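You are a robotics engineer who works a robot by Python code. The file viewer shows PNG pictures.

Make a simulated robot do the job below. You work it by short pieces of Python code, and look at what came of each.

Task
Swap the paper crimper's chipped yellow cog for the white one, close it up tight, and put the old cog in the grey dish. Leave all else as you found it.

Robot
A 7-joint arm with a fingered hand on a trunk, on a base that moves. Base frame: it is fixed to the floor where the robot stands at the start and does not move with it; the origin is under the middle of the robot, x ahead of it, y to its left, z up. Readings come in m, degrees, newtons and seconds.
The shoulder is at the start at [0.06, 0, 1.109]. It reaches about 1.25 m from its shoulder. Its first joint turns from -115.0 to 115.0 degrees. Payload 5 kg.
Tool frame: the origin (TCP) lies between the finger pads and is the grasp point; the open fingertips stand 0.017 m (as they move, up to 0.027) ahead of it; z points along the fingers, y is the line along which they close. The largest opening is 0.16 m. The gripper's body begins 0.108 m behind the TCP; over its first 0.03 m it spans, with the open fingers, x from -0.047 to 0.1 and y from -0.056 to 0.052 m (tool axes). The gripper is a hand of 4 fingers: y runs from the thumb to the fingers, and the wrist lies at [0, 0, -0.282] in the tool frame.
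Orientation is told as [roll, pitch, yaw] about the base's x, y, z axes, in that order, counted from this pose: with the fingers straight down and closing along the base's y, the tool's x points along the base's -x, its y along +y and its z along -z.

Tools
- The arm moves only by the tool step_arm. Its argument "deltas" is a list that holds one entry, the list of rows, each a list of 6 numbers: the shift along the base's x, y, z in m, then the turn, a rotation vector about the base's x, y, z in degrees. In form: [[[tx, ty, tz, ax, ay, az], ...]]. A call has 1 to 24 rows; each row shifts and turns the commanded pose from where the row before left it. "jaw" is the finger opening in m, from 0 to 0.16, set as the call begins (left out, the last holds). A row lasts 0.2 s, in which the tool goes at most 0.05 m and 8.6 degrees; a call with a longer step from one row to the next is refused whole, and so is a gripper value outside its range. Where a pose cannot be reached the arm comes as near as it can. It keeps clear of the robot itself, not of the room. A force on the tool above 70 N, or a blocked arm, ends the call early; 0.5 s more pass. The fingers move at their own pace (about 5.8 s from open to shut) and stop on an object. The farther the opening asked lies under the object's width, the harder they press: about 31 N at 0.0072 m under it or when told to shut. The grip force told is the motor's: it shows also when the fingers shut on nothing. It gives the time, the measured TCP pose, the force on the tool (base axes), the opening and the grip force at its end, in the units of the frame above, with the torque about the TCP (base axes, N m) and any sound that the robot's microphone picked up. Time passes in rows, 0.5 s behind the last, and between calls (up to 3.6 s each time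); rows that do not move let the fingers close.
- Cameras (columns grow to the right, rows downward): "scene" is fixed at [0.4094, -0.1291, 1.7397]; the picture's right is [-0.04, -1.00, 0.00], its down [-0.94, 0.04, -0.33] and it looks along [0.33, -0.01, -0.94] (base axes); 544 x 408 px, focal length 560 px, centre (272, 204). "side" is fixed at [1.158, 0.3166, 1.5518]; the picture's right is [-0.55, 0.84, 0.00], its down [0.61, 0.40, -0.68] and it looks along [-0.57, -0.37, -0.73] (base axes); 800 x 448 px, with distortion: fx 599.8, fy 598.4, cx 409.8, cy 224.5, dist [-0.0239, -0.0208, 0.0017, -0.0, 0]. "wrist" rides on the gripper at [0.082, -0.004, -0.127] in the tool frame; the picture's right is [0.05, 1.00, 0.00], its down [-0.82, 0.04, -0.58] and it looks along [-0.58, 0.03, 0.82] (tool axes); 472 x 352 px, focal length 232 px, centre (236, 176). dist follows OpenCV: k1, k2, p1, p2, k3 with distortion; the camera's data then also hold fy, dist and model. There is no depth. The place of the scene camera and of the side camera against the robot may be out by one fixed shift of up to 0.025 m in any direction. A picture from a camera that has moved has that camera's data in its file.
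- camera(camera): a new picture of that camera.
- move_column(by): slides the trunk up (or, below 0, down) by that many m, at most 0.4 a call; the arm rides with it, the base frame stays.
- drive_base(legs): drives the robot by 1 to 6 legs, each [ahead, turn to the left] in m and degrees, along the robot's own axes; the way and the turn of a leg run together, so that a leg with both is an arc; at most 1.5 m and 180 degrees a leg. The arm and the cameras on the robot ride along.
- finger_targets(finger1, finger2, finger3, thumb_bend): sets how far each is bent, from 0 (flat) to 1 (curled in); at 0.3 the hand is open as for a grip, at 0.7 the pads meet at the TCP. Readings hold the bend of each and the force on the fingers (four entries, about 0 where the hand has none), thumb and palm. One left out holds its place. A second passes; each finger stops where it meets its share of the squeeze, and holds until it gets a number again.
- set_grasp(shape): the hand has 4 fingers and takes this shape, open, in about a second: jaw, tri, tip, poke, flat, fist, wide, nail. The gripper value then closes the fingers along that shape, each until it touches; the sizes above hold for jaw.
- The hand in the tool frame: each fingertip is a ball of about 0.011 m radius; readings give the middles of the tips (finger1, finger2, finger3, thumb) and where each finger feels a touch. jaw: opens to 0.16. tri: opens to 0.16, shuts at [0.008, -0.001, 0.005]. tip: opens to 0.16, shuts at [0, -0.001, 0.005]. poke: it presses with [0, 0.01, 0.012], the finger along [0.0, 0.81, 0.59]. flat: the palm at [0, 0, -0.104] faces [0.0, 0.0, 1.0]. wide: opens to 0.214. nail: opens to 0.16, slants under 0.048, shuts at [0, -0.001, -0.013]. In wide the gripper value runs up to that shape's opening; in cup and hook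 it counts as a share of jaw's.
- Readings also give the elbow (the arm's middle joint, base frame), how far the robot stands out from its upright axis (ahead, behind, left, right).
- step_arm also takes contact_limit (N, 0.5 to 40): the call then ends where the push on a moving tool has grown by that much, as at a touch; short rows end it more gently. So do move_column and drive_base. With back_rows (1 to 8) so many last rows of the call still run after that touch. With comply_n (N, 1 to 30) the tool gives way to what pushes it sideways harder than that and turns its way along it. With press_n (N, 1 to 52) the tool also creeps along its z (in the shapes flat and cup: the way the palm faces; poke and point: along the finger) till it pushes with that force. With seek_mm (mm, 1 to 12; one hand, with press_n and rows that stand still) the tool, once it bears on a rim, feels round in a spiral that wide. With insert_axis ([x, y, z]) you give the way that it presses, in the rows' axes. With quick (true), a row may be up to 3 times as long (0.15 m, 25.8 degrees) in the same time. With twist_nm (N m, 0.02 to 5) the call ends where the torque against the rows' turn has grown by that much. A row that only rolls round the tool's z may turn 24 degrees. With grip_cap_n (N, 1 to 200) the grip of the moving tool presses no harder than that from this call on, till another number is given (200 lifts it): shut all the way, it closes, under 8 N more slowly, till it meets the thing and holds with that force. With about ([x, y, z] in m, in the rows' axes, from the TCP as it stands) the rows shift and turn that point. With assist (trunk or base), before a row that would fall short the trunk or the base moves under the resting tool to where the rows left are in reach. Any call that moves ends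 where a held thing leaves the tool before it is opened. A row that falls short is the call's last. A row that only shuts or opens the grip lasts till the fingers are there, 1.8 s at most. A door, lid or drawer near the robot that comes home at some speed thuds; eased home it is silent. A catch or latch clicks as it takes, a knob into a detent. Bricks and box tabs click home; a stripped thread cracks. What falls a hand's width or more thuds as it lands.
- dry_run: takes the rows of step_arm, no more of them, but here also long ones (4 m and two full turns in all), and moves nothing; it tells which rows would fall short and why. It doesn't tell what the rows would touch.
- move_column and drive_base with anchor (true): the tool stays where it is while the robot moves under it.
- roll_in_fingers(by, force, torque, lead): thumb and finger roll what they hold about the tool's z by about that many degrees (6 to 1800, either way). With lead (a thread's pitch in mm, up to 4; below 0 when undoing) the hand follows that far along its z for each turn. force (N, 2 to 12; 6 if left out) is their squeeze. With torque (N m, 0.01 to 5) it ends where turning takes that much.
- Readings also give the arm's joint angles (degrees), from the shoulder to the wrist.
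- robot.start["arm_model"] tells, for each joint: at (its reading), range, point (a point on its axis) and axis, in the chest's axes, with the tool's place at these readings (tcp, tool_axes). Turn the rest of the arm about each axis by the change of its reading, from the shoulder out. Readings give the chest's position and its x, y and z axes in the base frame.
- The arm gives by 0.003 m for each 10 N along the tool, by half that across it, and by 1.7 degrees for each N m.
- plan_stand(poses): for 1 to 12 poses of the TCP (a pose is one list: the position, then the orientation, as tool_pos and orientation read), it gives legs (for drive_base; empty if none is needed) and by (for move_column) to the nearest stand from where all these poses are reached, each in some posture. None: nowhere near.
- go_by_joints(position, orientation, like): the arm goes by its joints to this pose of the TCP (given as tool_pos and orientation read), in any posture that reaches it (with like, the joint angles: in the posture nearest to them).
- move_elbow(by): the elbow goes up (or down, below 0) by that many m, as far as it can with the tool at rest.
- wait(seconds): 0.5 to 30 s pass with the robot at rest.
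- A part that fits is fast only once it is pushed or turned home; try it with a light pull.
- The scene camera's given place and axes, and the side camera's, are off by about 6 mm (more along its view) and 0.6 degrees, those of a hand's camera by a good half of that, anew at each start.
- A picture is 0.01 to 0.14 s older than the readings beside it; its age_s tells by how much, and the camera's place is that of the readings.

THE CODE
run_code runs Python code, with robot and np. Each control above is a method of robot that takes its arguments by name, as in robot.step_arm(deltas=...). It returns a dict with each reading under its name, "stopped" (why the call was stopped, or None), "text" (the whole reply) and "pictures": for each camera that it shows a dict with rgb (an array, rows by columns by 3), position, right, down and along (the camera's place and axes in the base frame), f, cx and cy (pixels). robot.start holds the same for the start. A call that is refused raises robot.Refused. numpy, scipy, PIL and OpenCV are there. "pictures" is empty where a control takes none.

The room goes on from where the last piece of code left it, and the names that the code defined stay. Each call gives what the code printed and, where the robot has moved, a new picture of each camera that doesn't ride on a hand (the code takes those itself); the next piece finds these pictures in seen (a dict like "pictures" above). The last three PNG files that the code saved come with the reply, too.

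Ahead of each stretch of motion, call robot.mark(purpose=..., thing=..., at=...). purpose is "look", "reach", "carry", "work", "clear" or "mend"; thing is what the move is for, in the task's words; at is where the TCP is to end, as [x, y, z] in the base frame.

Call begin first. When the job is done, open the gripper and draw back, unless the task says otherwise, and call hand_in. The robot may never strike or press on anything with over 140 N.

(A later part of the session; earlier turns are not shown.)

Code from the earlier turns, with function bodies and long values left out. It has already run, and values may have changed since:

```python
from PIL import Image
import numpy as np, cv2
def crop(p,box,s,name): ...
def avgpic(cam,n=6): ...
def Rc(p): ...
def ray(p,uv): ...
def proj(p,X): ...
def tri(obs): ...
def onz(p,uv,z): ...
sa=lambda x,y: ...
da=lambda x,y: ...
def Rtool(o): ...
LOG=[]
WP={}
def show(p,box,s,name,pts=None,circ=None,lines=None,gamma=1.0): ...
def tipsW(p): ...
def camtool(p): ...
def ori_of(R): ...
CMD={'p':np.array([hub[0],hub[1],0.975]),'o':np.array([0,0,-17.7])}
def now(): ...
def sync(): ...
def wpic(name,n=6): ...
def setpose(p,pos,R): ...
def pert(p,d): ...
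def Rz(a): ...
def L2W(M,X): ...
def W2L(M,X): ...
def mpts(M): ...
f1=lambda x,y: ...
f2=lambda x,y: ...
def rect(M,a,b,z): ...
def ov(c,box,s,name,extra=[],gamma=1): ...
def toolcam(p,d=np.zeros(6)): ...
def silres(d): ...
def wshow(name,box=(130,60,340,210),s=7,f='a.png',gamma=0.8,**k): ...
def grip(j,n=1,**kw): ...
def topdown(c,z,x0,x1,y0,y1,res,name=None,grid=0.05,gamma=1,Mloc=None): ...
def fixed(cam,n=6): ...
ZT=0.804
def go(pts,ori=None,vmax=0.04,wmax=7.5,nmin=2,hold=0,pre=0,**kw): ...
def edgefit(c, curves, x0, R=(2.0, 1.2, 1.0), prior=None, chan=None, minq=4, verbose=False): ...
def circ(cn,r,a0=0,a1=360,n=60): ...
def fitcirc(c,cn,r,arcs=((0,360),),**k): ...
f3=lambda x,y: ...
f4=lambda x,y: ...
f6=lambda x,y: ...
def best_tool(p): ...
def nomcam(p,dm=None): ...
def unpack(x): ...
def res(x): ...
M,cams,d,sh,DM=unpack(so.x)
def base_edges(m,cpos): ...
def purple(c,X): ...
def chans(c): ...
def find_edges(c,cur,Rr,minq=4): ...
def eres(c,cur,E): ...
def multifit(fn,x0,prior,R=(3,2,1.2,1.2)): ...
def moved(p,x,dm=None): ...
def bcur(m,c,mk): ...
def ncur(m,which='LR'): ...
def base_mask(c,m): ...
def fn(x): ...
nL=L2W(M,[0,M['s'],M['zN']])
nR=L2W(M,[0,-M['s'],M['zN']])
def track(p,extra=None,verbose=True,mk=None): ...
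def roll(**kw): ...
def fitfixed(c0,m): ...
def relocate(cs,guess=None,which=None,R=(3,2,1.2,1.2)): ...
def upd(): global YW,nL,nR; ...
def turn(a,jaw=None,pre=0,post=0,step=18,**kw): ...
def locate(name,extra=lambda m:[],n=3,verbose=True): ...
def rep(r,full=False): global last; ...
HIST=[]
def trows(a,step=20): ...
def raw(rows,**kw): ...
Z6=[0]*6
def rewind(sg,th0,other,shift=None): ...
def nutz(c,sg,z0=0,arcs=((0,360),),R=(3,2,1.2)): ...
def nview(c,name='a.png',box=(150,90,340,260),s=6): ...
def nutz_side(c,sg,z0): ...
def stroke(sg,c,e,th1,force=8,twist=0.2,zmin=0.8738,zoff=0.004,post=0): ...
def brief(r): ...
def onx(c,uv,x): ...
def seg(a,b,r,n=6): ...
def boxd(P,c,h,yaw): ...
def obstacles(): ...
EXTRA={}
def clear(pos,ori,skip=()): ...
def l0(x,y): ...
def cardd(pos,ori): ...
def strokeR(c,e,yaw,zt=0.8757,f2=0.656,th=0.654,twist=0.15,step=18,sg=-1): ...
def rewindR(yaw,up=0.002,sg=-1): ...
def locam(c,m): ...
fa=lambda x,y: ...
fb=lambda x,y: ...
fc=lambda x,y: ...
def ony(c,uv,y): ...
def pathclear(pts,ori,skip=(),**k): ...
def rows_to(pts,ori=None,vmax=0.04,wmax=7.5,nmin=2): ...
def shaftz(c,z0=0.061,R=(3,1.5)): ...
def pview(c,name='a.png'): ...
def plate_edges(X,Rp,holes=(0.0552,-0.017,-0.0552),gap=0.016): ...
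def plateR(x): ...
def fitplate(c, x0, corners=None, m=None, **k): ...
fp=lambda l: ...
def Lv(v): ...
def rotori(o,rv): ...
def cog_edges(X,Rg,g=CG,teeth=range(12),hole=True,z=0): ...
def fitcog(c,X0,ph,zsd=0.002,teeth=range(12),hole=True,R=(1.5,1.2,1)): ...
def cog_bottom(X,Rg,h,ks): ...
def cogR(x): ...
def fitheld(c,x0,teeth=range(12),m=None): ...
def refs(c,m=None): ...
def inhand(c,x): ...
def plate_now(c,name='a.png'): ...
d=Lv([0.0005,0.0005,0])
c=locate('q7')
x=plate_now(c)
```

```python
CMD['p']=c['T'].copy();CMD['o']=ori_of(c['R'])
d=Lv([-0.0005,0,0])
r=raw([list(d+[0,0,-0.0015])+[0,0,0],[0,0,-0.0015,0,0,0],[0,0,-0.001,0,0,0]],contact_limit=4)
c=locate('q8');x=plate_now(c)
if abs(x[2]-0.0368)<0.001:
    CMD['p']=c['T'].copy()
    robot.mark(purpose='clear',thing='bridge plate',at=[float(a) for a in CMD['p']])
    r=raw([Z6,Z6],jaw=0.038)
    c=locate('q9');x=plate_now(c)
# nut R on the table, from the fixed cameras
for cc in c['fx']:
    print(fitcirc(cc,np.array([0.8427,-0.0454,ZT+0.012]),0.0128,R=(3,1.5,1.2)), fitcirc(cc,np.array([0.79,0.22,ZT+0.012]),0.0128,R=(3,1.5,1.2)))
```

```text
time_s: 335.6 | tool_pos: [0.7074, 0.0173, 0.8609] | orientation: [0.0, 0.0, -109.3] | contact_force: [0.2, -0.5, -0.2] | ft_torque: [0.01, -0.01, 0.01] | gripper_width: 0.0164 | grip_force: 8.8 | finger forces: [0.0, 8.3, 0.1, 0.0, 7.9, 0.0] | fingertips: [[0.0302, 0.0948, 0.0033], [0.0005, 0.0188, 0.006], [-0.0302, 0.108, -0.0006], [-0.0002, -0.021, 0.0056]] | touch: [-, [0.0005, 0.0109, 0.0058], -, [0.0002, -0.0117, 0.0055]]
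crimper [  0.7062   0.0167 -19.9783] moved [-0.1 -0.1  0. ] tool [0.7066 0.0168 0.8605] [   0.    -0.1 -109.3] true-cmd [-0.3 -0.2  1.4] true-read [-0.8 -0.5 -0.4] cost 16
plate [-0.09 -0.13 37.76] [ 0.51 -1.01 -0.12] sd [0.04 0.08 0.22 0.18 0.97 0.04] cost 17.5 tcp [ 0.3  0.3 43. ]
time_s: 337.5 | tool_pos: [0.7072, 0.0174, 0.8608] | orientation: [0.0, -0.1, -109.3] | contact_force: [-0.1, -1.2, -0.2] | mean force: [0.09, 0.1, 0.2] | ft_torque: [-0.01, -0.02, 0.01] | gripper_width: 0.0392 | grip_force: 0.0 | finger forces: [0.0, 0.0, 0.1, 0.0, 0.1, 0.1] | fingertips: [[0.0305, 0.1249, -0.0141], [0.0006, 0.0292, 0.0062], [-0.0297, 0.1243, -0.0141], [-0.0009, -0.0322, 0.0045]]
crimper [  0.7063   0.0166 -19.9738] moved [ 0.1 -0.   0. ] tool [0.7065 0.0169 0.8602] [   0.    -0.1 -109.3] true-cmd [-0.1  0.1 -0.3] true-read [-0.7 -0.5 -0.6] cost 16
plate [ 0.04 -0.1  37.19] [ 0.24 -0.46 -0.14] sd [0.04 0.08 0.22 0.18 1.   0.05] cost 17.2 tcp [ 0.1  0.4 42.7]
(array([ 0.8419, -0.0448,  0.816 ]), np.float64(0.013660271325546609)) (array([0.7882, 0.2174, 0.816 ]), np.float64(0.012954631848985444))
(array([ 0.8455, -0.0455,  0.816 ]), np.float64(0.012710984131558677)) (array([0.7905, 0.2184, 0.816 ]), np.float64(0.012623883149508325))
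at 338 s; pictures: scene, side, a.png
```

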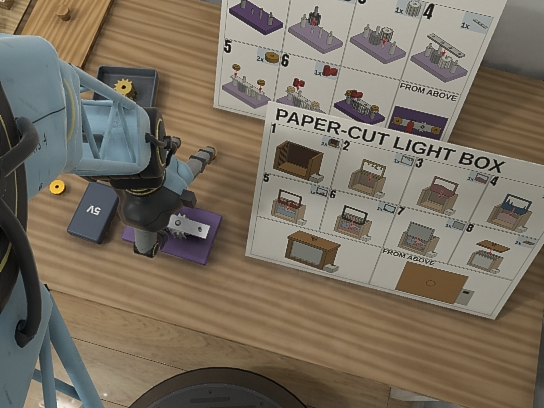

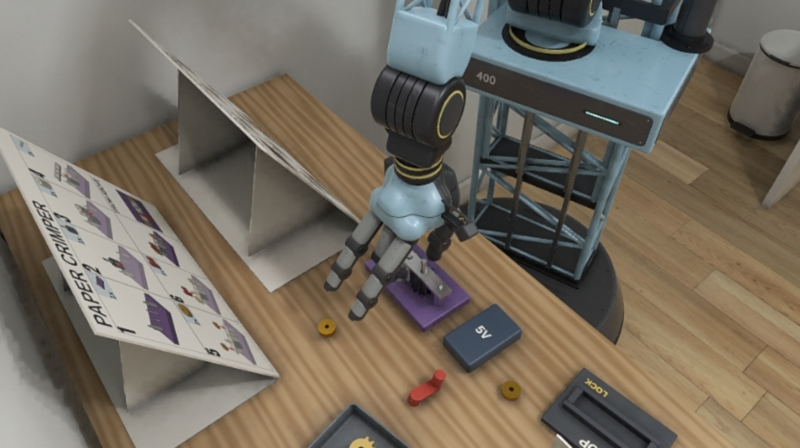

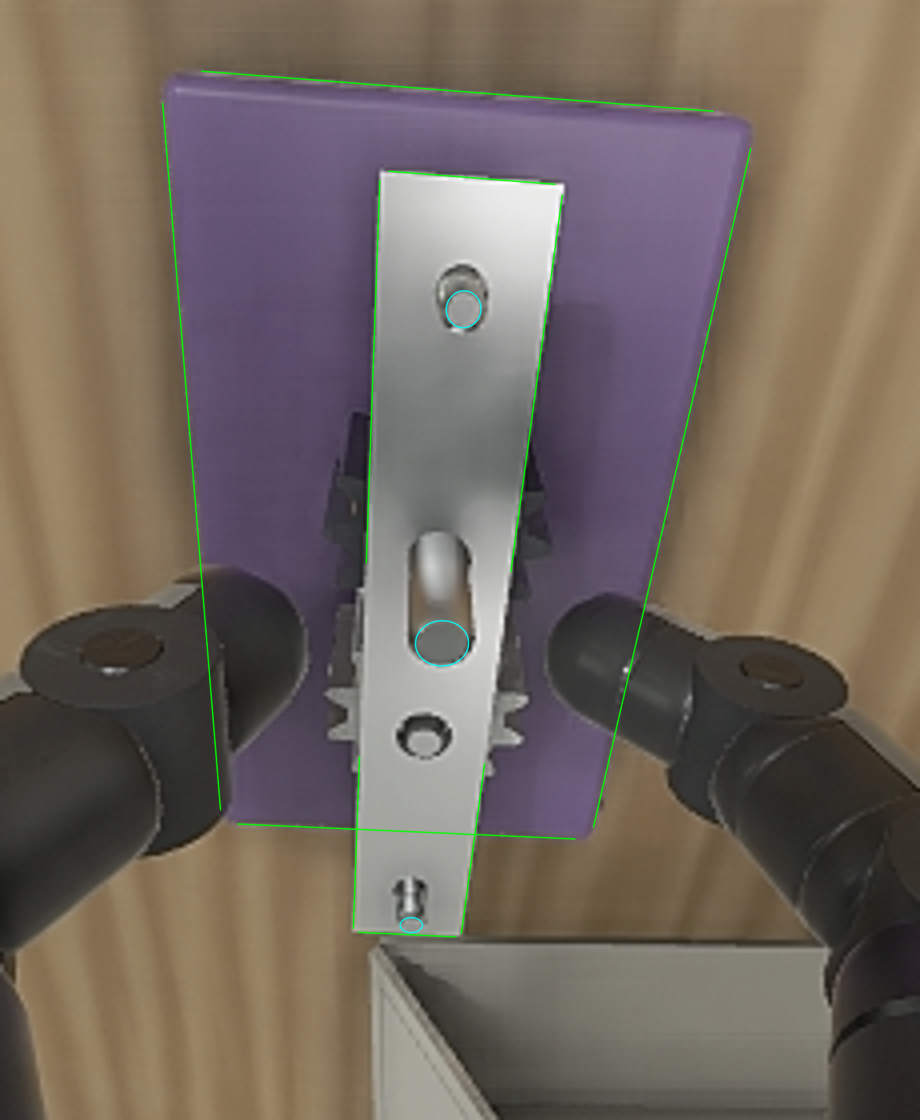

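```python
print([(h[0],round(h[1]),round(h[2]*1000,2))+((round(h[3]*1000,2),) if len(h)>3 else ()) for h in HIST])
for r_ in LOG:
    if 130<r_['time_s']<262:
        print(r_['time_s'],r_['tool_pos'],r_['orientation'][2],'w',r_['gripper_width'],r_['finger forces'],'b',r_['bend'],'F',r_['contact_force'],'T',r_['ft_torque'][2],r_['stopped'] and r_['stopped'][:30], r_.get('sound',''))
```

```text
0 None 
150.4 [0.7902, 0.2197, 0.8217] -100.3 w 0.0373 [0.0, 0.1, 0.0, 0.0, 0.1, 0.0] b [0.02, 0.6, 0.02, 0.6] F [0.9, 0.4, 0.4] T -0.02 None 
153.5 [0.6938, -0.0364, 0.892] -120.0 w 0.0358 [0.0, 0.0, 0.1, 0.0, 0.0, 0.1] b [0.02, 0.61, 0.02, 0.61] F [-0.2, -0.7, 0.9] T 0.02 None 
154.8 [0.6916, -0.0376, 0.8694] -119.9 w 0.0322 [0.0, 0.0, 0.0, 0.0, 0.0, 0.0] b [0.03, 0.62, 0.01, 0.62] F [0.5, 0.8, -0.1] T 0.01 None 
155.4 [0.6943, -0.0378, 0.869] -119.9 w 0.0322 [0.0, 0.1, 0.0, 0.0, 0.0, 0.1] b [0.03, 0.62, 0.01, 0.62] F [0.5, 0.4, -0.5] T 0.01 None 
156.6 [0.6912, -0.0372, 0.8692] -119.9 w 0.1277 [0.1, 5.6, 0.1, 0.0, 12.4, 0.0] b [0.05, 0.62, 0.01, 0.69] F [-6.0, 2.5, 1.4] T 0.02 None 
158.5 [0.6936, -0.0376, 0.8684] -120.0 w 0.0184 [0.0, 2.8, 0.0, 0.0, 2.3, 0.1] b [0.01, 0.64, 0.01, 0.66] F [0.3, -0.2, -1.3] T -0.06 None 
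160.0 [0.6933, -0.0376, 0.8681] -120.0 w 0.0182 [0.0, 12.9, 0.0, 0.0, 13.9, 0.1] b [0.23, 0.64, 0.25, 0.66] F [-2.3, -0.5, 0.2] T -0.05 None 
161.5 [0.6944, -0.0384, 0.8692] -90.0 w 0.0179 [0.1, 12.9, 0.1, 0.0, 13.9, 0.0] b [0.27, 0.64, 0.27, 0.66] F [-0.3, -0.6, -1.0] T -0.04 None 
163.7 [0.6942, -0.0373, 0.8746] -122.3 w 0.0325 [0.0, 0.0, 0.0, 0.1, 0.0, 0.0] b [0.02, 0.62, 0.03, 0.62] F [0.5, -0.3, 0.0] T 0.0 None 
164.8 [0.6953, -0.0371, 0.874] -122.2 w 0.0236 [0.1, 5.1, 0.0, 0.0, 4.9, 0.0] b [0.1, 0.65, 0.11, 0.64] F [0.8, -0.1, -0.5] T -0.01 None 
166.1 [0.6948, -0.0369, 0.8743] -67.1 w 0.023 [0.0, 4.6, 0.1, 0.0, 7.0, 0.1] b [0.27, 0.65, 0.27, 0.65] F [-2.8, -0.4, 0.2] T -0.05 None 
167.1 [0.695, -0.0369, 0.8744] -67.1 w 0.1196 [0.0, 4.7, 0.0, 0.0, 7.3, 0.0] b [0.16, 0.65, 0.16, 0.65] F [-2.2, 0.0, 0.8] T -0.05 None 
169.6 [0.6945, -0.0385, 0.874] 49.9 w 0.1299 [0.1, 6.5, 0.0, 0.0, 6.9, 0.0] b [0.07, 0.65, 0.07, 0.65] F [-2.2, -1.5, 3.1] T -0.02 None 
173.1 [0.6955, -0.0378, 0.8739] -122.4 w 0.0332 [0.0, 0.0, 0.0, 0.1, 0.0, 0.1] b [0.02, 0.62, 0.02, 0.62] F [0.9, -0.4, 0.0] T 0.02 None 
173.4 [0.694, -0.0376, 0.8738] -122.1 w 0.0332 [0.1, 0.1, 0.0, 0.0, 0.0, 0.0] b [0.02, 0.62, 0.02, 0.62] F [-0.3, 0.1, 0.3] T 0.03 None 
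174.5 [0.6946, -0.0363, 0.8742] -121.9 w 0.1353 [0.1, 8.5, 0.1, 0.0, 10.3, 0.0] b [0.02, 0.64, 0.02, 0.67] F [-1.7, 0.9, 2.9] T 0.03 None 
177.2 [0.6939, -0.0387, 0.8753] 54.1 w 0.135 [0.0, 8.0, 0.0, 0.0, 12.1, 0.0] b [0.02, 0.64, 0.04, 0.67] F [2.5, -3.5, 3.7] T -0.03 None 
180.1 [0.6946, -0.0369, 0.8746] -122.3 w 0.0304 [0.0, 0.0, 0.0, 0.0, 0.0, 0.1] b [0.02, 0.62, 0.02, 0.62] F [-0.1, 0.7, 0.3] T -0.01 None 
181.2 [0.6945, -0.0369, 0.8743] -122.2 w 0.1365 [0.0, 4.1, 0.0, 0.0, 3.9, 0.0] b [0.02, 0.65, 0.02, 0.64] F [-0.4, -0.4, 1.3] T -0.02 None 
183.9 [0.6942, -0.036, 0.8747] 53.9 w 0.1362 [0.1, 2.3, 0.0, 0.0, 4.4, 0.1] b [0.02, 0.65, 0.02, 0.63] F [1.1, -1.1, 0.4] T -0.03 None 
186.8 [0.6929, -0.0377, 0.8753] -122.2 w 0.0312 [0.1, 0.1, 0.0, 0.0, 0.0, 0.0] b [0.02, 0.62, 0.02, 0.62] F [0.2, 0.9, 0.3] T -0.01 None 
188.1 [0.6934, -0.0382, 0.875] -122.1 w 0.1366 [0.1, 6.1, 0.0, 0.0, 3.5, 0.0] b [0.02, 0.65, 0.02, 0.65] F [2.4, -1.5, -0.2] T 0.02 None 
190.7 [0.6944, -0.0387, 0.8741] 53.7 w 0.1366 [0.0, 3.1, 0.1, 0.1, 3.4, 0.0] b [0.02, 0.65, 0.02, 0.64] F [1.3, -0.2, 1.4] T -0.03 None 
193.6 [0.6943, -0.0369, 0.8751] -122.3 w 0.0322 [0.0, 0.0, 0.1, 0.0, 0.0, 0.0] b [0.02, 0.62, 0.02, 0.62] F [0.0, -0.5, -0.9] T 0.02 None 
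194.2 [0.6939, -0.0371, 0.8731] -122.2 w 0.0322 [0.0, 0.0, 0.1, 0.1, 0.1, 0.1] b [0.02, 0.62, 0.02, 0.62] F [-0.8, 0.0, -0.2] T 0.0 None 
195.4 [0.6941, -0.0363, 0.8734] -122.2 w 0.1365 [0.1, 7.1, 0.0, 0.1, 4.6, 0.0] b [0.02, 0.64, 0.02, 0.66] F [1.2, -1.9, 1.5] T -0.04 None 
198.1 [0.6942, -0.0374, 0.8733] 53.9 w 0.1378 [0.1, 3.9, 0.0, 0.0, 5.6, 0.0] b [0.02, 0.65, 0.02, 0.66] F [1.6, -0.8, 0.2] T -0.01 None 
200.9 [0.6957, -0.0391, 0.8725] -122.8 w 0.035 [0.0, 6.8, 0.1, 0.0, 0.0, 0.0] b [0.02, 0.58, 0.02, 0.62] F [7.7, -2.0, -0.4] T 0.07 None 
202.6 [0.694, -0.038, 0.8721] -122.9 w 0.0308 [0.0, 4.0, 0.0, 0.0, 0.1, 0.1] b [0.02, 0.63, 0.02, 0.62] F [3.6, -2.3, -2.9] T -0.03 None 
203.6 [0.695, -0.0392, 0.8722] -122.9 w 0.1367 [0.1, 6.8, 0.0, 0.1, 0.1, 0.1] b [0.02, 0.63, 0.02, 0.65] F [6.2, -3.0, -0.2] T 0.05 None 
206.3 [0.691, -0.0395, 0.8726] 53.2 w 0.1364 [0.1, 6.0, 0.0, 0.0, 4.7, 0.0] b [0.02, 0.64, 0.02, 0.65] F [-4.0, -3.4, 1.6] T 0.02 None 
209.1 [0.6939, -0.033, 0.8748] -122.2 w 0.0305 [0.0, 10.9, 0.1, 0.0, 0.1, 0.0] b [0.02, 0.62, 0.02, 0.62] F [5.8, 8.9, 1.8] T 0.33 None 
210.1 [0.6931, -0.0369, 0.892] -122.4 w 0.0321 [0.0, 0.0, 0.1, 0.1, 0.0, 0.0] b [0.02, 0.62, 0.02, 0.62] F [-0.3, 0.3, 0.1] T 0.01 None 
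212.7 [0.7256, -0.015, 0.8991] -110.0 w 0.1063 [0.0, 0.1, 0.0, 0.0, 0.1, 0.0] b [0.02, 0.43, 0.02, 0.44] F [0.4, 0.0, -0.2] T -0.05 None 
214.2 [0.7264, -0.0126, 0.8313] -110.0 w 0.1063 [0.0, 0.0, 0.1, 0.0, 0.0, 0.0] b [0.02, 0.43, 0.02, 0.44] F [-0.8, -0.9, -0.1] T 0.01 None 
215.7 [0.7264, -0.0132, 0.8216] -110.0 w 0.1063 [0.0, 0.0, 0.1, 0.1, 0.0, 0.0] b [0.02, 0.43, 0.02, 0.44] F [-0.8, -0.7, 0.1] T 0.02 None 
217.2 [0.7269, -0.0134, 0.8212] -110.0 w 0.0835 [0.0, 18.2, 0.1, 0.0, 15.8, 0.0] b [0.16, 0.49, 0.16, 0.49] F [2.7, -0.4, 0.2] T -0.01 None 
219.7 [0.7071, 0.0193, 0.8214] -109.6 w 0.0997 [0.0, 18.5, 0.1, 0.0, 13.4, 0.0] b [0.26, 0.49, 0.25, 0.44] F [2.6, -8.2, -2.5] T -0.12 None 
222.1 [0.7071, 0.0213, 0.8478] -109.2 w 0.1144 [0.0, 0.0, 0.1, 0.0, 0.0, 0.1] b [0.1, 0.44, 0.1, 0.4] F [0.7, 0.9, 0.3] T -0.02 None 
224.9 [0.6892, -0.0336, 0.8789] -121.2 w 0.0337 [0.0, 0.0, 0.0, 0.0, 0.0, 0.0] b [0.02, 0.61, 0.02, 0.61] F [0.0, -0.2, -0.2] T 0.0 None 
225.4 [0.6868, -0.0337, 0.8744] -121.2 w 0.0337 [0.0, 0.0, 0.0, 0.0, 0.0, 0.0] b [0.01, 0.61, 0.03, 0.61] F [0.7, 0.5, -0.5] T 0.0 None 
226.6 [0.6883, -0.0344, 0.8753] -121.2 w 0.1371 [0.1, 5.3, 0.1, 0.0, 3.0, 0.0] b [0.01, 0.65, 0.03, 0.65] F [2.9, -2.0, -0.1] T -0.04 None 
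229.3 [0.688, -0.0357, 0.8747] 54.4 w 0.137 [0.0, 2.4, 0.0, 0.0, 4.2, 0.1] b [0.01, 0.64, 0.04, 0.66] F [0.6, -1.7, 1.7] T 0.02 None 
232.4 [0.6883, -0.0348, 0.8769] -121.3 w 0.034 [0.0, 0.1, 0.0, 0.1, 0.1, 0.0] b [0.01, 0.61, 0.02, 0.61] F [0.4, -0.8, 0.6] T -0.02 None 
233.0 [0.6869, -0.0366, 0.8757] -121.2 w 0.034 [0.1, 0.0, 0.0, 0.0, 0.0, 0.0] b [0.01, 0.61, 0.02, 0.61] F [0.1, 0.1, 0.2] T 0.0 None 
234.4 [0.6871, -0.0365, 0.8758] -121.1 w 0.137 [0.0, 5.7, 0.1, 0.0, 5.1, 0.0] b [0.01, 0.65, 0.02, 0.65] F [0.0, 0.2, 0.5] T 0.02 None 
237.1 [0.6872, -0.0353, 0.8768] 54.0 w 0.1369 [0.0, 4.9, 0.0, 0.0, 4.7, 0.0] b [0.01, 0.65, 0.02, 0.64] F [-0.4, -0.1, -0.2] T 0.0 None 
240.4 [0.6871, -0.036, 0.8768] -121.1 w 0.0323 [0.1, 0.0, 0.1, 0.0, 0.0, 0.1] b [0.01, 0.61, 0.02, 0.61] F [-0.5, 0.7, -0.9] T -0.01 None 
241.4 [0.6885, -0.0355, 0.8746] -121.0 w 0.0224 [0.0, 6.0, 0.0, 0.0, 5.1, 0.1] b [0.05, 0.65, 0.05, 0.64] F [1.3, -0.4, 0.3] T 0.01 None 
242.8 [0.6883, -0.0358, 0.8744] -84.6 w 0.0224 [0.1, 7.5, 0.0, 0.1, 7.1, 0.0] b [0.27, 0.65, 0.25, 0.64] F [0.3, 0.5, 0.4] T -0.01 None 
244.5 [0.6884, -0.0347, 0.8789] -84.8 w 0.0224 [0.0, 7.4, 0.0, 0.0, 7.0, 0.0] b [0.27, 0.65, 0.27, 0.64] F [0.1, -0.8, -0.8] T 0.0 None 
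246.9 [0.8456, -0.0474, 0.8282] -64.9 w 0.0224 [0.1, 7.2, 0.0, 0.0, 6.9, 0.0] b [0.27, 0.65, 0.27, 0.64] F [0.8, 0.2, -1.5] T 0.01 None 
248.7 [0.8435, -0.0482, 0.8196] -64.9 w 0.0224 [0.0, 7.2, 0.1, 0.0, 6.9, 0.1] b [0.27, 0.65, 0.27, 0.64] F [0.0, 0.5, -0.9] T 0.01 None 
250.8 [0.8431, -0.0473, 0.8219] -64.9 w 0.0356 [0.0, 0.0, 0.0, 0.1, 0.0, 0.0] b [0.06, 0.61, 0.02, 0.61] F [-0.3, -0.1, -0.3] T -0.02 None 
253.9 [0.7066, 0.0166, 0.8931] -109.4 w 0.0338 [0.1, 0.1, 0.0, 0.1, 0.0, 0.0] b [0.01, 0.62, 0.02, 0.61] F [-0.4, -0.3, 0.4] T 0.04 None 
255.8 [0.707, 0.016, 0.8604] -109.4 w 0.0338 [0.0, 0.1, 0.1, 0.0, 0.1, 0.2] b [0.01, 0.62, 0.02, 0.61] F [-0.5, 0.3, -0.4] T 0.02 None 
258.7 [0.7062, 0.0171, 0.8589] -109.4 w 0.0184 [0.0, 6.0, 0.0, 0.0, 3.0, 0.0] b [0.2, 0.65, 0.2, 0.65] F [3.4, 0.2, 2.0] T 0.01 None 
260.8 [0.7061, 0.0152, 0.8634] -109.4 w 0.0173 [0.0, 7.8, 0.0, 0.0, 7.2, 0.0] b [0.26, 0.66, 0.26, 0.65] F [1.2, 2.6, -1.5] T 0.02 None
at 338 s; pictures: none, as the robot has not moved
```

```python
print([(h[0],round(h[1]),float(round(h[2]*1000,2)))+((float(round(h[3]*1000,2)),) if len(h)>3 else ()) for h in HIST])
for r_ in LOG:
    if 'sound' in r_['text'] or 'heard' in r_['text']: print(r_['time_s'],[l for l in r_['text'].split('\n') if 'sound' in l or 'heard' in l])
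CMD['p']=c['T'].copy();CMD['o']=ori_of(c['R'])
NRP=np.array([0.8448,-0.0455])
pts=[CMD['p']+[0,0,0.042],np.r_[NRP-[0.012,-0.005],0.895],np.r_[NRP,0.845]]
for yaw in (-65,-50,-35,-20):
    ROT=[0.15,0.8];print(yaw,clear(np.r_[NRP,0.821],[0,0,yaw]),cardd(np.r_[NRP,0.821],[0,0,yaw]));pathclear(pts,[0,0,yaw],vmax=0.035)
```

```text
[(1, 0, -0.75), (1, 101, 0.41), (1, 203, 0.7), (1, 305, 0.64), (1, 407, 1.23), (1, 509, 1.46), (1, 611, 1.88), (1, 714, 2.29), (1, 816, 2.55), (1, 918, 2.37), (1, 1020, 3.03), (1, 1123, 2.93), (1, 1226, 2.33), (-1, 30, -0.46), (-1, 378, 0.69, 0.6), (-1, 554, 1.7, 1.05), (-1, 730, 1.89, 1.65), (-1, 906, 2.54, 2.82), (-1, 1257, 2.59, 2.65), (-1, 1432, 3.39, 3.0)]
10.7 ['heard: pop']
-65 [('dish', 6), ('card2_0', 9), ('card2_1', 24)] (57, 65)
[('works', 1), ('works', 4), ('shaft', 15), ('shaft', 13), ('works', 15), ('works', 27), ('card2_1', 44), ('card2_1', 38), ('card2_0', 32), ('card2_0', 15), ('card2_0', 10), ('card2_0', 9)]
-50 [('dish', -13), ('card2_0', 33), ('card1', 41)] (57, 65)
[('works', 1), ('works', 2), ('works', 12), ('shaft', 14), ('works', 15), ('works', 15), ('works', 22), ('works', 36), ('works', 53), ('card1', 55), ('card2_0', 52), ('dish', 39), ('dish', 23), ('dish', 12), ('dish', 8)]
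-35 [('dish', 2), ('crank', 24), ('card1', 35)] (57, 65)
[('works', 1), ('works', 1), ('works', 7), ('works', 15), ('shaft', 14), ('works', 15), ('works', 14), ('works', 20), ('works', 30), ('works', 44), ('card1', 54), ('card1', 48), ('card1', 50), ('dish', 47), ('dish', 37), ('dish', 27), ('dish', 18), ('dish', 15)]
-20 [('dish', -8), ('crank', 12), ('card1', 32)] (57, 65)
[('works', 1), ('works', 1), ('works', 4), ('works', 13), ('works', 16), ('shaft', 15), ('works', 15), ('works', 15), ('works', 19), ('works', 27), ('works', 39), ('works', 52), ('card1', 46), ('card1', 46), ('card1', 51), ('dish', 48), ('dish', 38), ('dish', 28), ('dish', 18), ('dish', 11), ('dish', 8)]
at 338 s; pictures: none, as the robot has not moved
```

```python
for yaw in range(-75,60,8):
    print(yaw,clear(np.r_[NRP,0.821],[0,0,yaw],skip=('card1',)),cardd(np.r_[NRP,0.821],[0,0,yaw]))
for yaw in (-125,-121,-110,-90,-20,30,45,54,60,65):
    print('R',yaw,cardd(np.r_[nR[:2],0.875],[0,0,yaw]))
print(nR,nL,EXTRA)
```

```text
-75 [('card2_0', -7), ('card2_1', 6), ('dish', 24)] (57, 65)
-67 [('card2_0', 6), ('dish', 10), ('card2_1', 21)] (57, 65)
-59 [('dish', -3), ('card2_0', 19), ('card2_1', 34)] (57, 65)
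-51 [('dish', -13), ('card2_0', 32), ('card2_1', 46)] (57, 65)
-43 [('dish', 0), ('crank', 40), ('card2_0', 44)] (57, 65)
-35 [('dish', 2), ('crank', 24), ('card2_0', 57)] (57, 65)
-27 [('dish', -9), ('crank', 13), ('card2_0', 69)] (57, 65)
-19 [('dish', -6), ('crank', 13), ('base', 63)] (57, 65)
-11 [('dish', 11), ('crank', 18), ('base', 50)] (57, 65)
-3 [('crank', 16), ('dish', 28), ('base', 36)] (57, 65)
5 [('crank', 11), ('base', 22), ('battery', 28)] (57, 65)
13 [('base', 10), ('crank', 16), ('battery', 22)] (50, 68)
21 [('base', 3), ('works', 18), ('crank', 23)] (40, 68)
29 [('base', -2), ('works', 8), ('battery', 32)] (32, 68)
37 [('base', -5), ('works', 1), ('shaft', 21)] (28, 68)
45 [('base', -7), ('works', -4), ('shaft', 16)] (28, 68)
53 [('base', -7), ('works', -6), ('shaft', 19)] (32, 68)
R -125 (12, 40)
R -121 (17, 41)
R -110 (32, 41)
R -90 (55, 43)
R -20 (35, 3)
R 30 (20, 9)
R 45 (31, 9)
R 54 (40, 9)
R 60 (46, 9)
R 65 (52, 9)
[ 0.6874 -0.0352  0.8663] [0.7251 0.0685 0.8663] {}
at 338 s; pictures: none, as the robot has not moved
```

```python
ROT=[0.15,0.9]
pts=[CMD['p']+[0,0,0.045],np.r_[NRP-[0.012,-0.005],0.895],np.r_[NRP,0.843]]
print(pathclear(pts,[0,0,-3],vmax=0.035,wmax=8.3))
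robot.mark(purpose='reach',thing='thumb nut',at=[0.8448,-0.0455,0.8215])
r=go(pts,[0,0,-3],vmax=0.035,wmax=8.3,jaw=0.037);ROT=[0,1]
c=locate('t1')
a,b=fitcirc(c,np.r_[NRP,ZT+0.012],0.0128,R=(4,2,1.2));print(a,b)
show(c,(130,0,360,280),4,'a.png',gamma=0.8,circ=[(a,b)],lines=base_edges(M,c['position']))
```

```text
[('works', 1), ('works', 1), ('works', 6), ('works', 15), ('shaft', 17), ('works', 18), ('works', 17), ('works', 17), ('works', 23), ('works', 34), ('works', 47), ('card1', 47), ('card1', 45), ('card1', 50), ('dish', 49), ('dish', 43), ('dish', 41), ('crank', 32), ('crank', 26), ('crank', 24)]
1
time_s: 341.8 | tool_pos: [0.8433, -0.0459, 0.8422] | orientation: [0.0, -0.1, -2.6] | contact_force: [0.0, 0.3, -0.6] | ft_torque: [0.0, 0.01, -0.01] | gripper_width: 0.0381 | grip_force: 0.1 | finger forces: [0.1, 0.0, 0.0, 0.0, 0.0, 0.0] | fingertips: [[0.0301, 0.1245, -0.0145], [0.0006, 0.0292, 0.0062], [-0.0307, 0.1256, -0.0151], [-0.0007, -0.0305, 0.0048]]
  cmd [ 0.8448 -0.0455  0.843 ] [ 0.  0. -3.] cam [ 0.845  -0.0436  0.8439] [ 0.14 -0.12 -2.51]
crimper [  0.7063   0.0164 -20.0305] moved [-0.  -0.3 -0.1] tool [ 0.844  -0.045   0.8429] [ 0.1 -0.1 -2.6] true-cmd [-0.8  0.5 -0.1] true-read [0.7 0.9 0.7] cost 5
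[ 0.8423 -0.0479  0.816 ] 0.012609645225780928
at 342 s; pictures: scene, side, a.png
```

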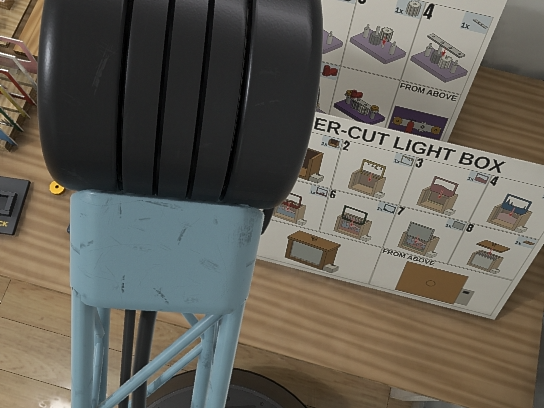

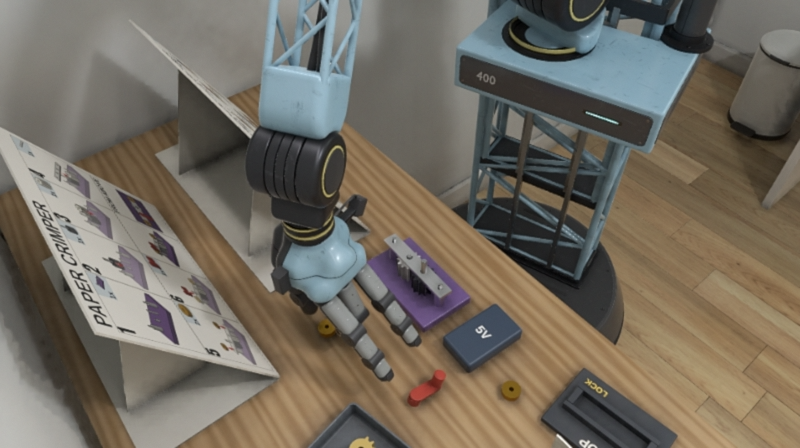

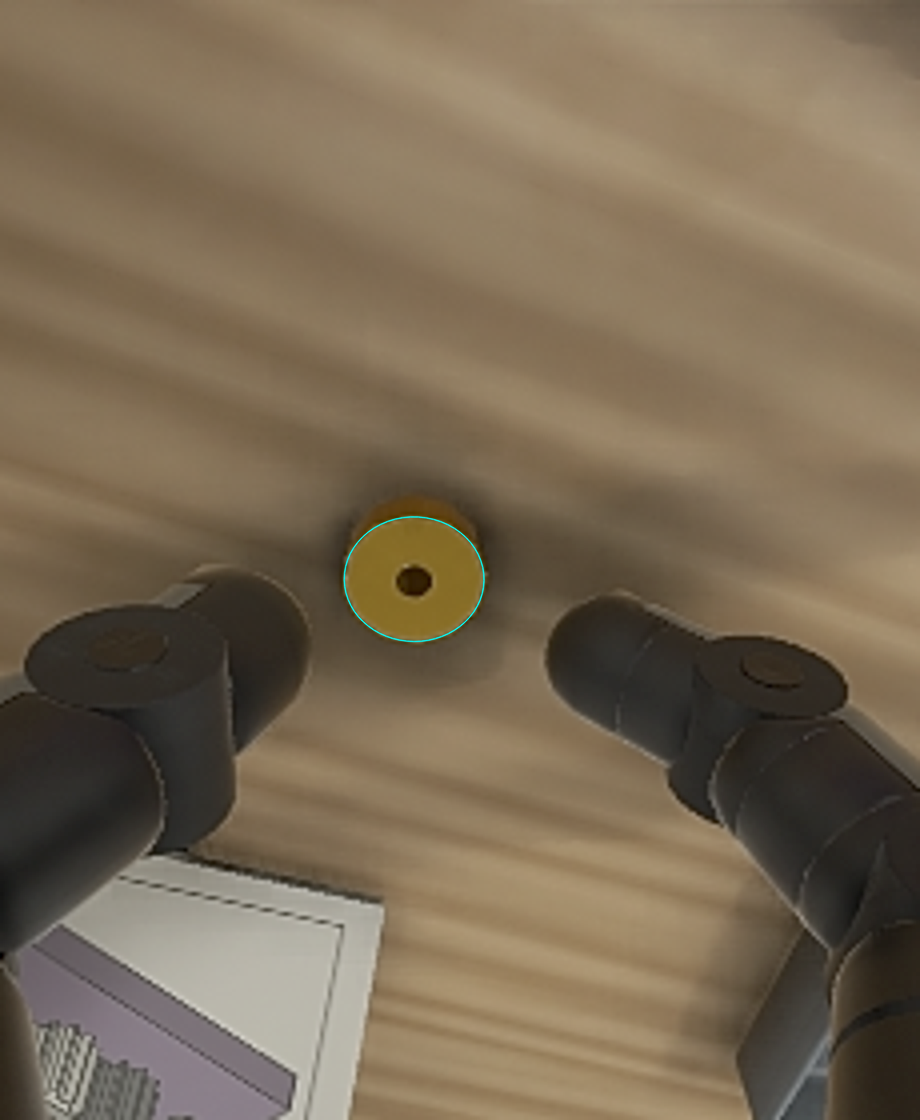

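```python
CMD['p']=c['T'].copy();CMD['o']=ori_of(c['R']);c1=c;a1=a
r=go([[a[0]+0.0003,a[1],0.8212]],[0,0,-3],vmax=0.008,contact_limit=3,grip_cap_n=24)
c=locate('t2')
a,b=fitcirc(c,a1,0.0128,R=(3,2,1.2));print(a,b,'in tool',(c['R'].T@(a-c['T'])*1000).round(2))
def nutfit(c,p0,R=(3,2,1.2),arcs=((0,360),)):
    x=multifit(lambda x:[(c,[(circ(x,M['rn'],*q,n=50),'rgb') for q in arcs]+[(circ(x,0.0033,n=24),'rgb')])],np.array(p0),lambda x:(x-p0)/0.004,R=R)
    print('nut',x,'in tool',(c['R'].T@(x-c['T'])*1000).round(2),'sd',(multifit.sd*1000).round(2));return x
nutfit(c,a)
show(c,(170,100,310,240),6,'a.png',gamma=0.8,circ=[(a,b)])
```

```text
time_s: 343.3 | tool_pos: [0.8428, -0.0483, 0.8207] | orientation: [0.1, 0.0, -3.1] | contact_force: [0.0, -0.6, -0.2] | ft_torque: [-0.01, -0.02, -0.01] | gripper_width: 0.0381 | grip_force: 0.1 | finger forces: [0.0, 0.1, 0.0, 0.0, 0.0, 0.1] | fingertips: [[0.0301, 0.1245, -0.0145], [0.0006, 0.0292, 0.0062], [-0.0307, 0.1256, -0.0151], [-0.0007, -0.0305, 0.0048]]
  cmd [ 0.8426 -0.0479  0.8212] [ 0.  0. -3.] cam [ 0.8444 -0.0475  0.8221] [ 0.07 -0.05 -3.03]
crimper [  0.7064   0.0164 -19.9568] moved [0.1 0.  0.1] tool [ 0.8431 -0.0479  0.8211] [ 0.1 -0.  -3.1] true-cmd [ 0.4 -0.  -0.1] true-read [0.3 0.4 0.4] cost 5
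[ 0.8424 -0.0473  0.816 ] 0.012550693265680788 in tool [0.69 0.53 5.06]
nut [ 0.8441 -0.0472  0.8134] in tool [-0.96  0.67  7.65] sd [0.41 0.07 0.64]
at 343 s; pictures: scene, side, a.png
```

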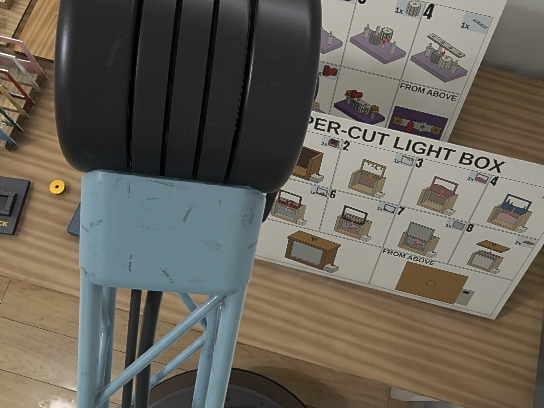

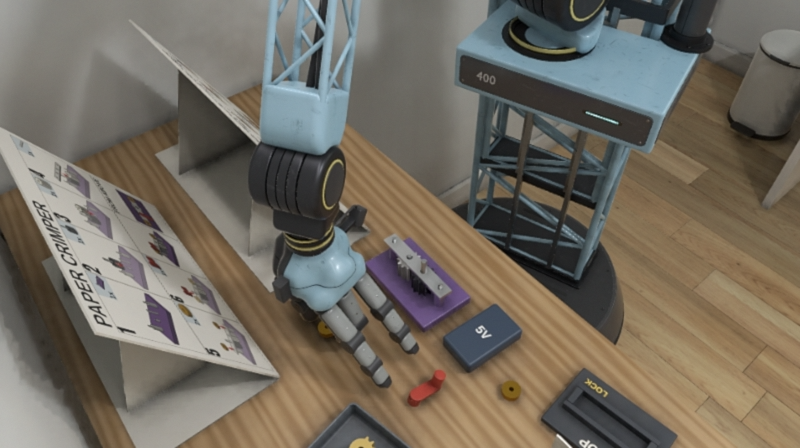

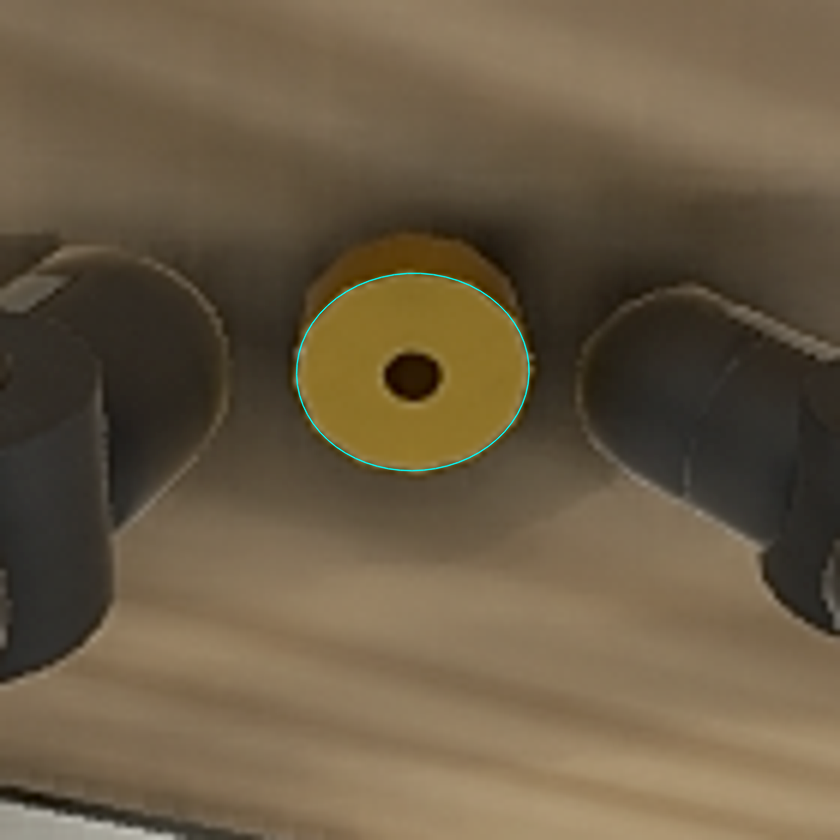

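```python
ims=[]
for k in ['m5','nRl','nRp0','nRp','nLl','t2']:
    p=WP[k];cc=moved(p,np.zeros(6))
    a,b=fitcirc(cc,cc['T']+[0,0,-0.005],0.0128,R=(3,2,1.2))
    print(k,p['tcp'],'r',round(b*1000,2),'in tool',(cc['R'].T@(a-cc['T'])*1000).round(2))
    ims.append(np.array(Image.fromarray(p['rgb']).crop((195,120,285,210)).resize((450,450),Image.BICUBIC)))
Image.fromarray(np.vstack([np.hstack(ims[:3]),np.hstack(ims[3:])])).save('a.png')
```

```text
m5 [0.7071 0.0193 0.8214] r 12.78 in tool [2.24 1.52 5.  ]
nRl [ 0.6884 -0.0347  0.8789] r 12.7 in tool [-0.49 -0.35  5.  ]
nRp0 [ 0.8435 -0.0482  0.8196] r 12.69 in tool [-0.49 -0.32  5.  ]
nRp [ 0.8431 -0.0473  0.8219] r 12.41 in tool [1.93 0.66 4.99]
nLl [0.7446 0.0584 0.8766] r 12.6 in tool [-1.52 -0.19  5.  ]
t2 [ 0.8428 -0.0483  0.8207] r 12.55 in tool [0.71 0.52 5.  ]
at 343 s; pictures: a.png
```

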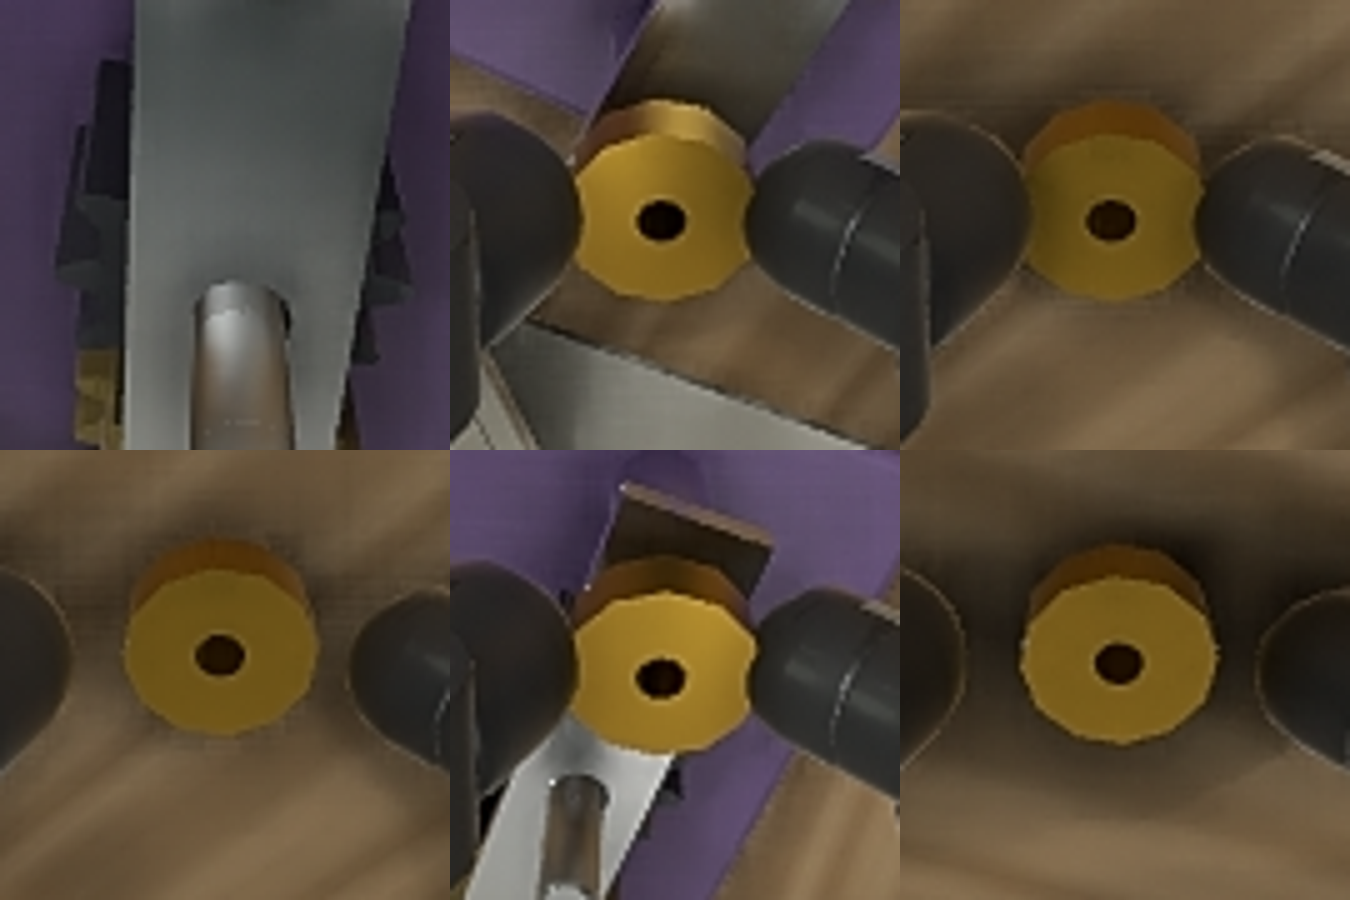

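```python
CMD['p']=c['T'].copy()
r=rep(robot.finger_targets(finger2=0.657,thumb_bend=0.655));ff=r['finger forces']
assert min(ff[1],ff[4])>2.5 and max(r['bend'][0],r['bend'][2])<0.1
robot.mark(purpose='carry',thing='thumb nut',at=[float(nR[0]),float(nR[1]),0.8756])
r=go([CMD['p']+[-0.002,0,0.03]],vmax=0.015)
c=locate('t3')
a,b=fitcirc(c,c['T']+[0,0,-0.006],0.0128,R=(3,2,1.2));print(b,'in tool',(c['R'].T@(a-c['T'])*1000).round(2))
show(c,(170,100,310,240),6,'a.png',gamma=0.8,circ=[(a,b)])
CMD['p']=c['T'].copy()
pts=[CMD['p']+[-0.02,0,0.05],np.r_[nR[:2]+[0.01,0],0.905],np.r_[nR[:2],0.887]]
ROT=[0.2,0.9];pathclear(pts,[0,0,56],vmax=0.035)
ROT=[0,1]
for yaw in (54,60,65,70,80,90,100,110,120): print(yaw,cardd(np.r_[nR[:2],0.875],[0,0,yaw]),clear(np.r_[nR[:2],0.875],[0,0,yaw],skip=('works','card1')))
```

```text
time_s: 344.6 | tool_pos: [0.8427, -0.0483, 0.8203] | orientation: [0.1, 0.0, -3.1] | contact_force: [0.2, 0.0, 2.7] | mean force: [-0.1, 0.2, 0.58] | ft_torque: [-0.01, -0.02, 0.01] | gripper_width: 0.1368 | grip_force: 3.8 | finger forces: [0.0, 4.3, 0.0, 0.0, 4.2, 0.0] | fingertips: [[0.0301, 0.1245, -0.0145], [0.0004, 0.0199, 0.0069], [-0.0307, 0.1256, -0.0151], [0.0003, -0.0233, 0.0052]] | touch: [-, [0.0007, 0.0122, 0.0089], -, [-0.0004, -0.0125, 0.0095]]
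time_s: 345.6 | tool_pos: [0.8423, -0.0483, 0.8488] | orientation: [0.1, 0.3, -3.1] | contact_force: [-0.4, 0.0, -0.3] | ft_torque: [0.01, -0.01, 0.01] | gripper_width: 0.1362 | grip_force: 0.0 | finger forces: [0.1, 0.0, 0.0, 0.1, 0.1, 0.0] | fingertips: [[0.0301, 0.1245, -0.0145], [0.0001, 0.0213, 0.006], [-0.0307, 0.1256, -0.0151], [-0.0002, -0.0216, 0.0026]] | stopped in row 4: the held thing left the tool; the commanded pose is now the measured one
  cmd [ 0.8412 -0.0479  0.8496] [ 0.  0. -3.] cam [ 0.8424 -0.046   0.8517] [ 0.23  0.29 -3.05]
crimper [  0.7063   0.0165 -19.95  ] moved [-0.   0.1  0. ] tool [ 0.8416 -0.0481  0.8492] [ 0.2  0.3 -3.1] true-cmd [ 0.4 -0.2 -0.4] true-read [-0.7  0.2  0.4] cost 5
0.011626374532715547 in tool [ 0.23 -0.06  6.  ]
[('crank', 32), ('crank', 41), ('card1', 49), ('works', 43), ('works', 28), ('shaft', 14), ('shaft', 3), ('shaft', 13), ('shaft', 8), ('shaft', 17), ('works', 19), ('works', 16), ('works', 8), ('works', 6)]
54 (40, 9) [('base', 40), ('shaft', 53), ('battery', 103)]
60 (46, 9) [('base', 40), ('shaft', 56), ('battery', 112)]
65 (51, 9) [('base', 40), ('shaft', 58), ('battery', 119)]
70 (57, 9) [('base', 40), ('shaft', 59), ('battery', 126)]
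80 (61, 68) [('base', 40), ('shaft', 54), ('battery', 142)]
90 (48, 68) [('base', 40), ('shaft', 49), ('battery', 137)]
100 (35, 68) [('base', 40), ('shaft', 43), ('battery', 132)]
110 (24, 68) [('shaft', 36), ('base', 40), ('battery', 128)]
120 (17, 68) [('shaft', 29), ('base', 40), ('battery', 124)]
at 346 s; pictures: scene, side, a.png
```

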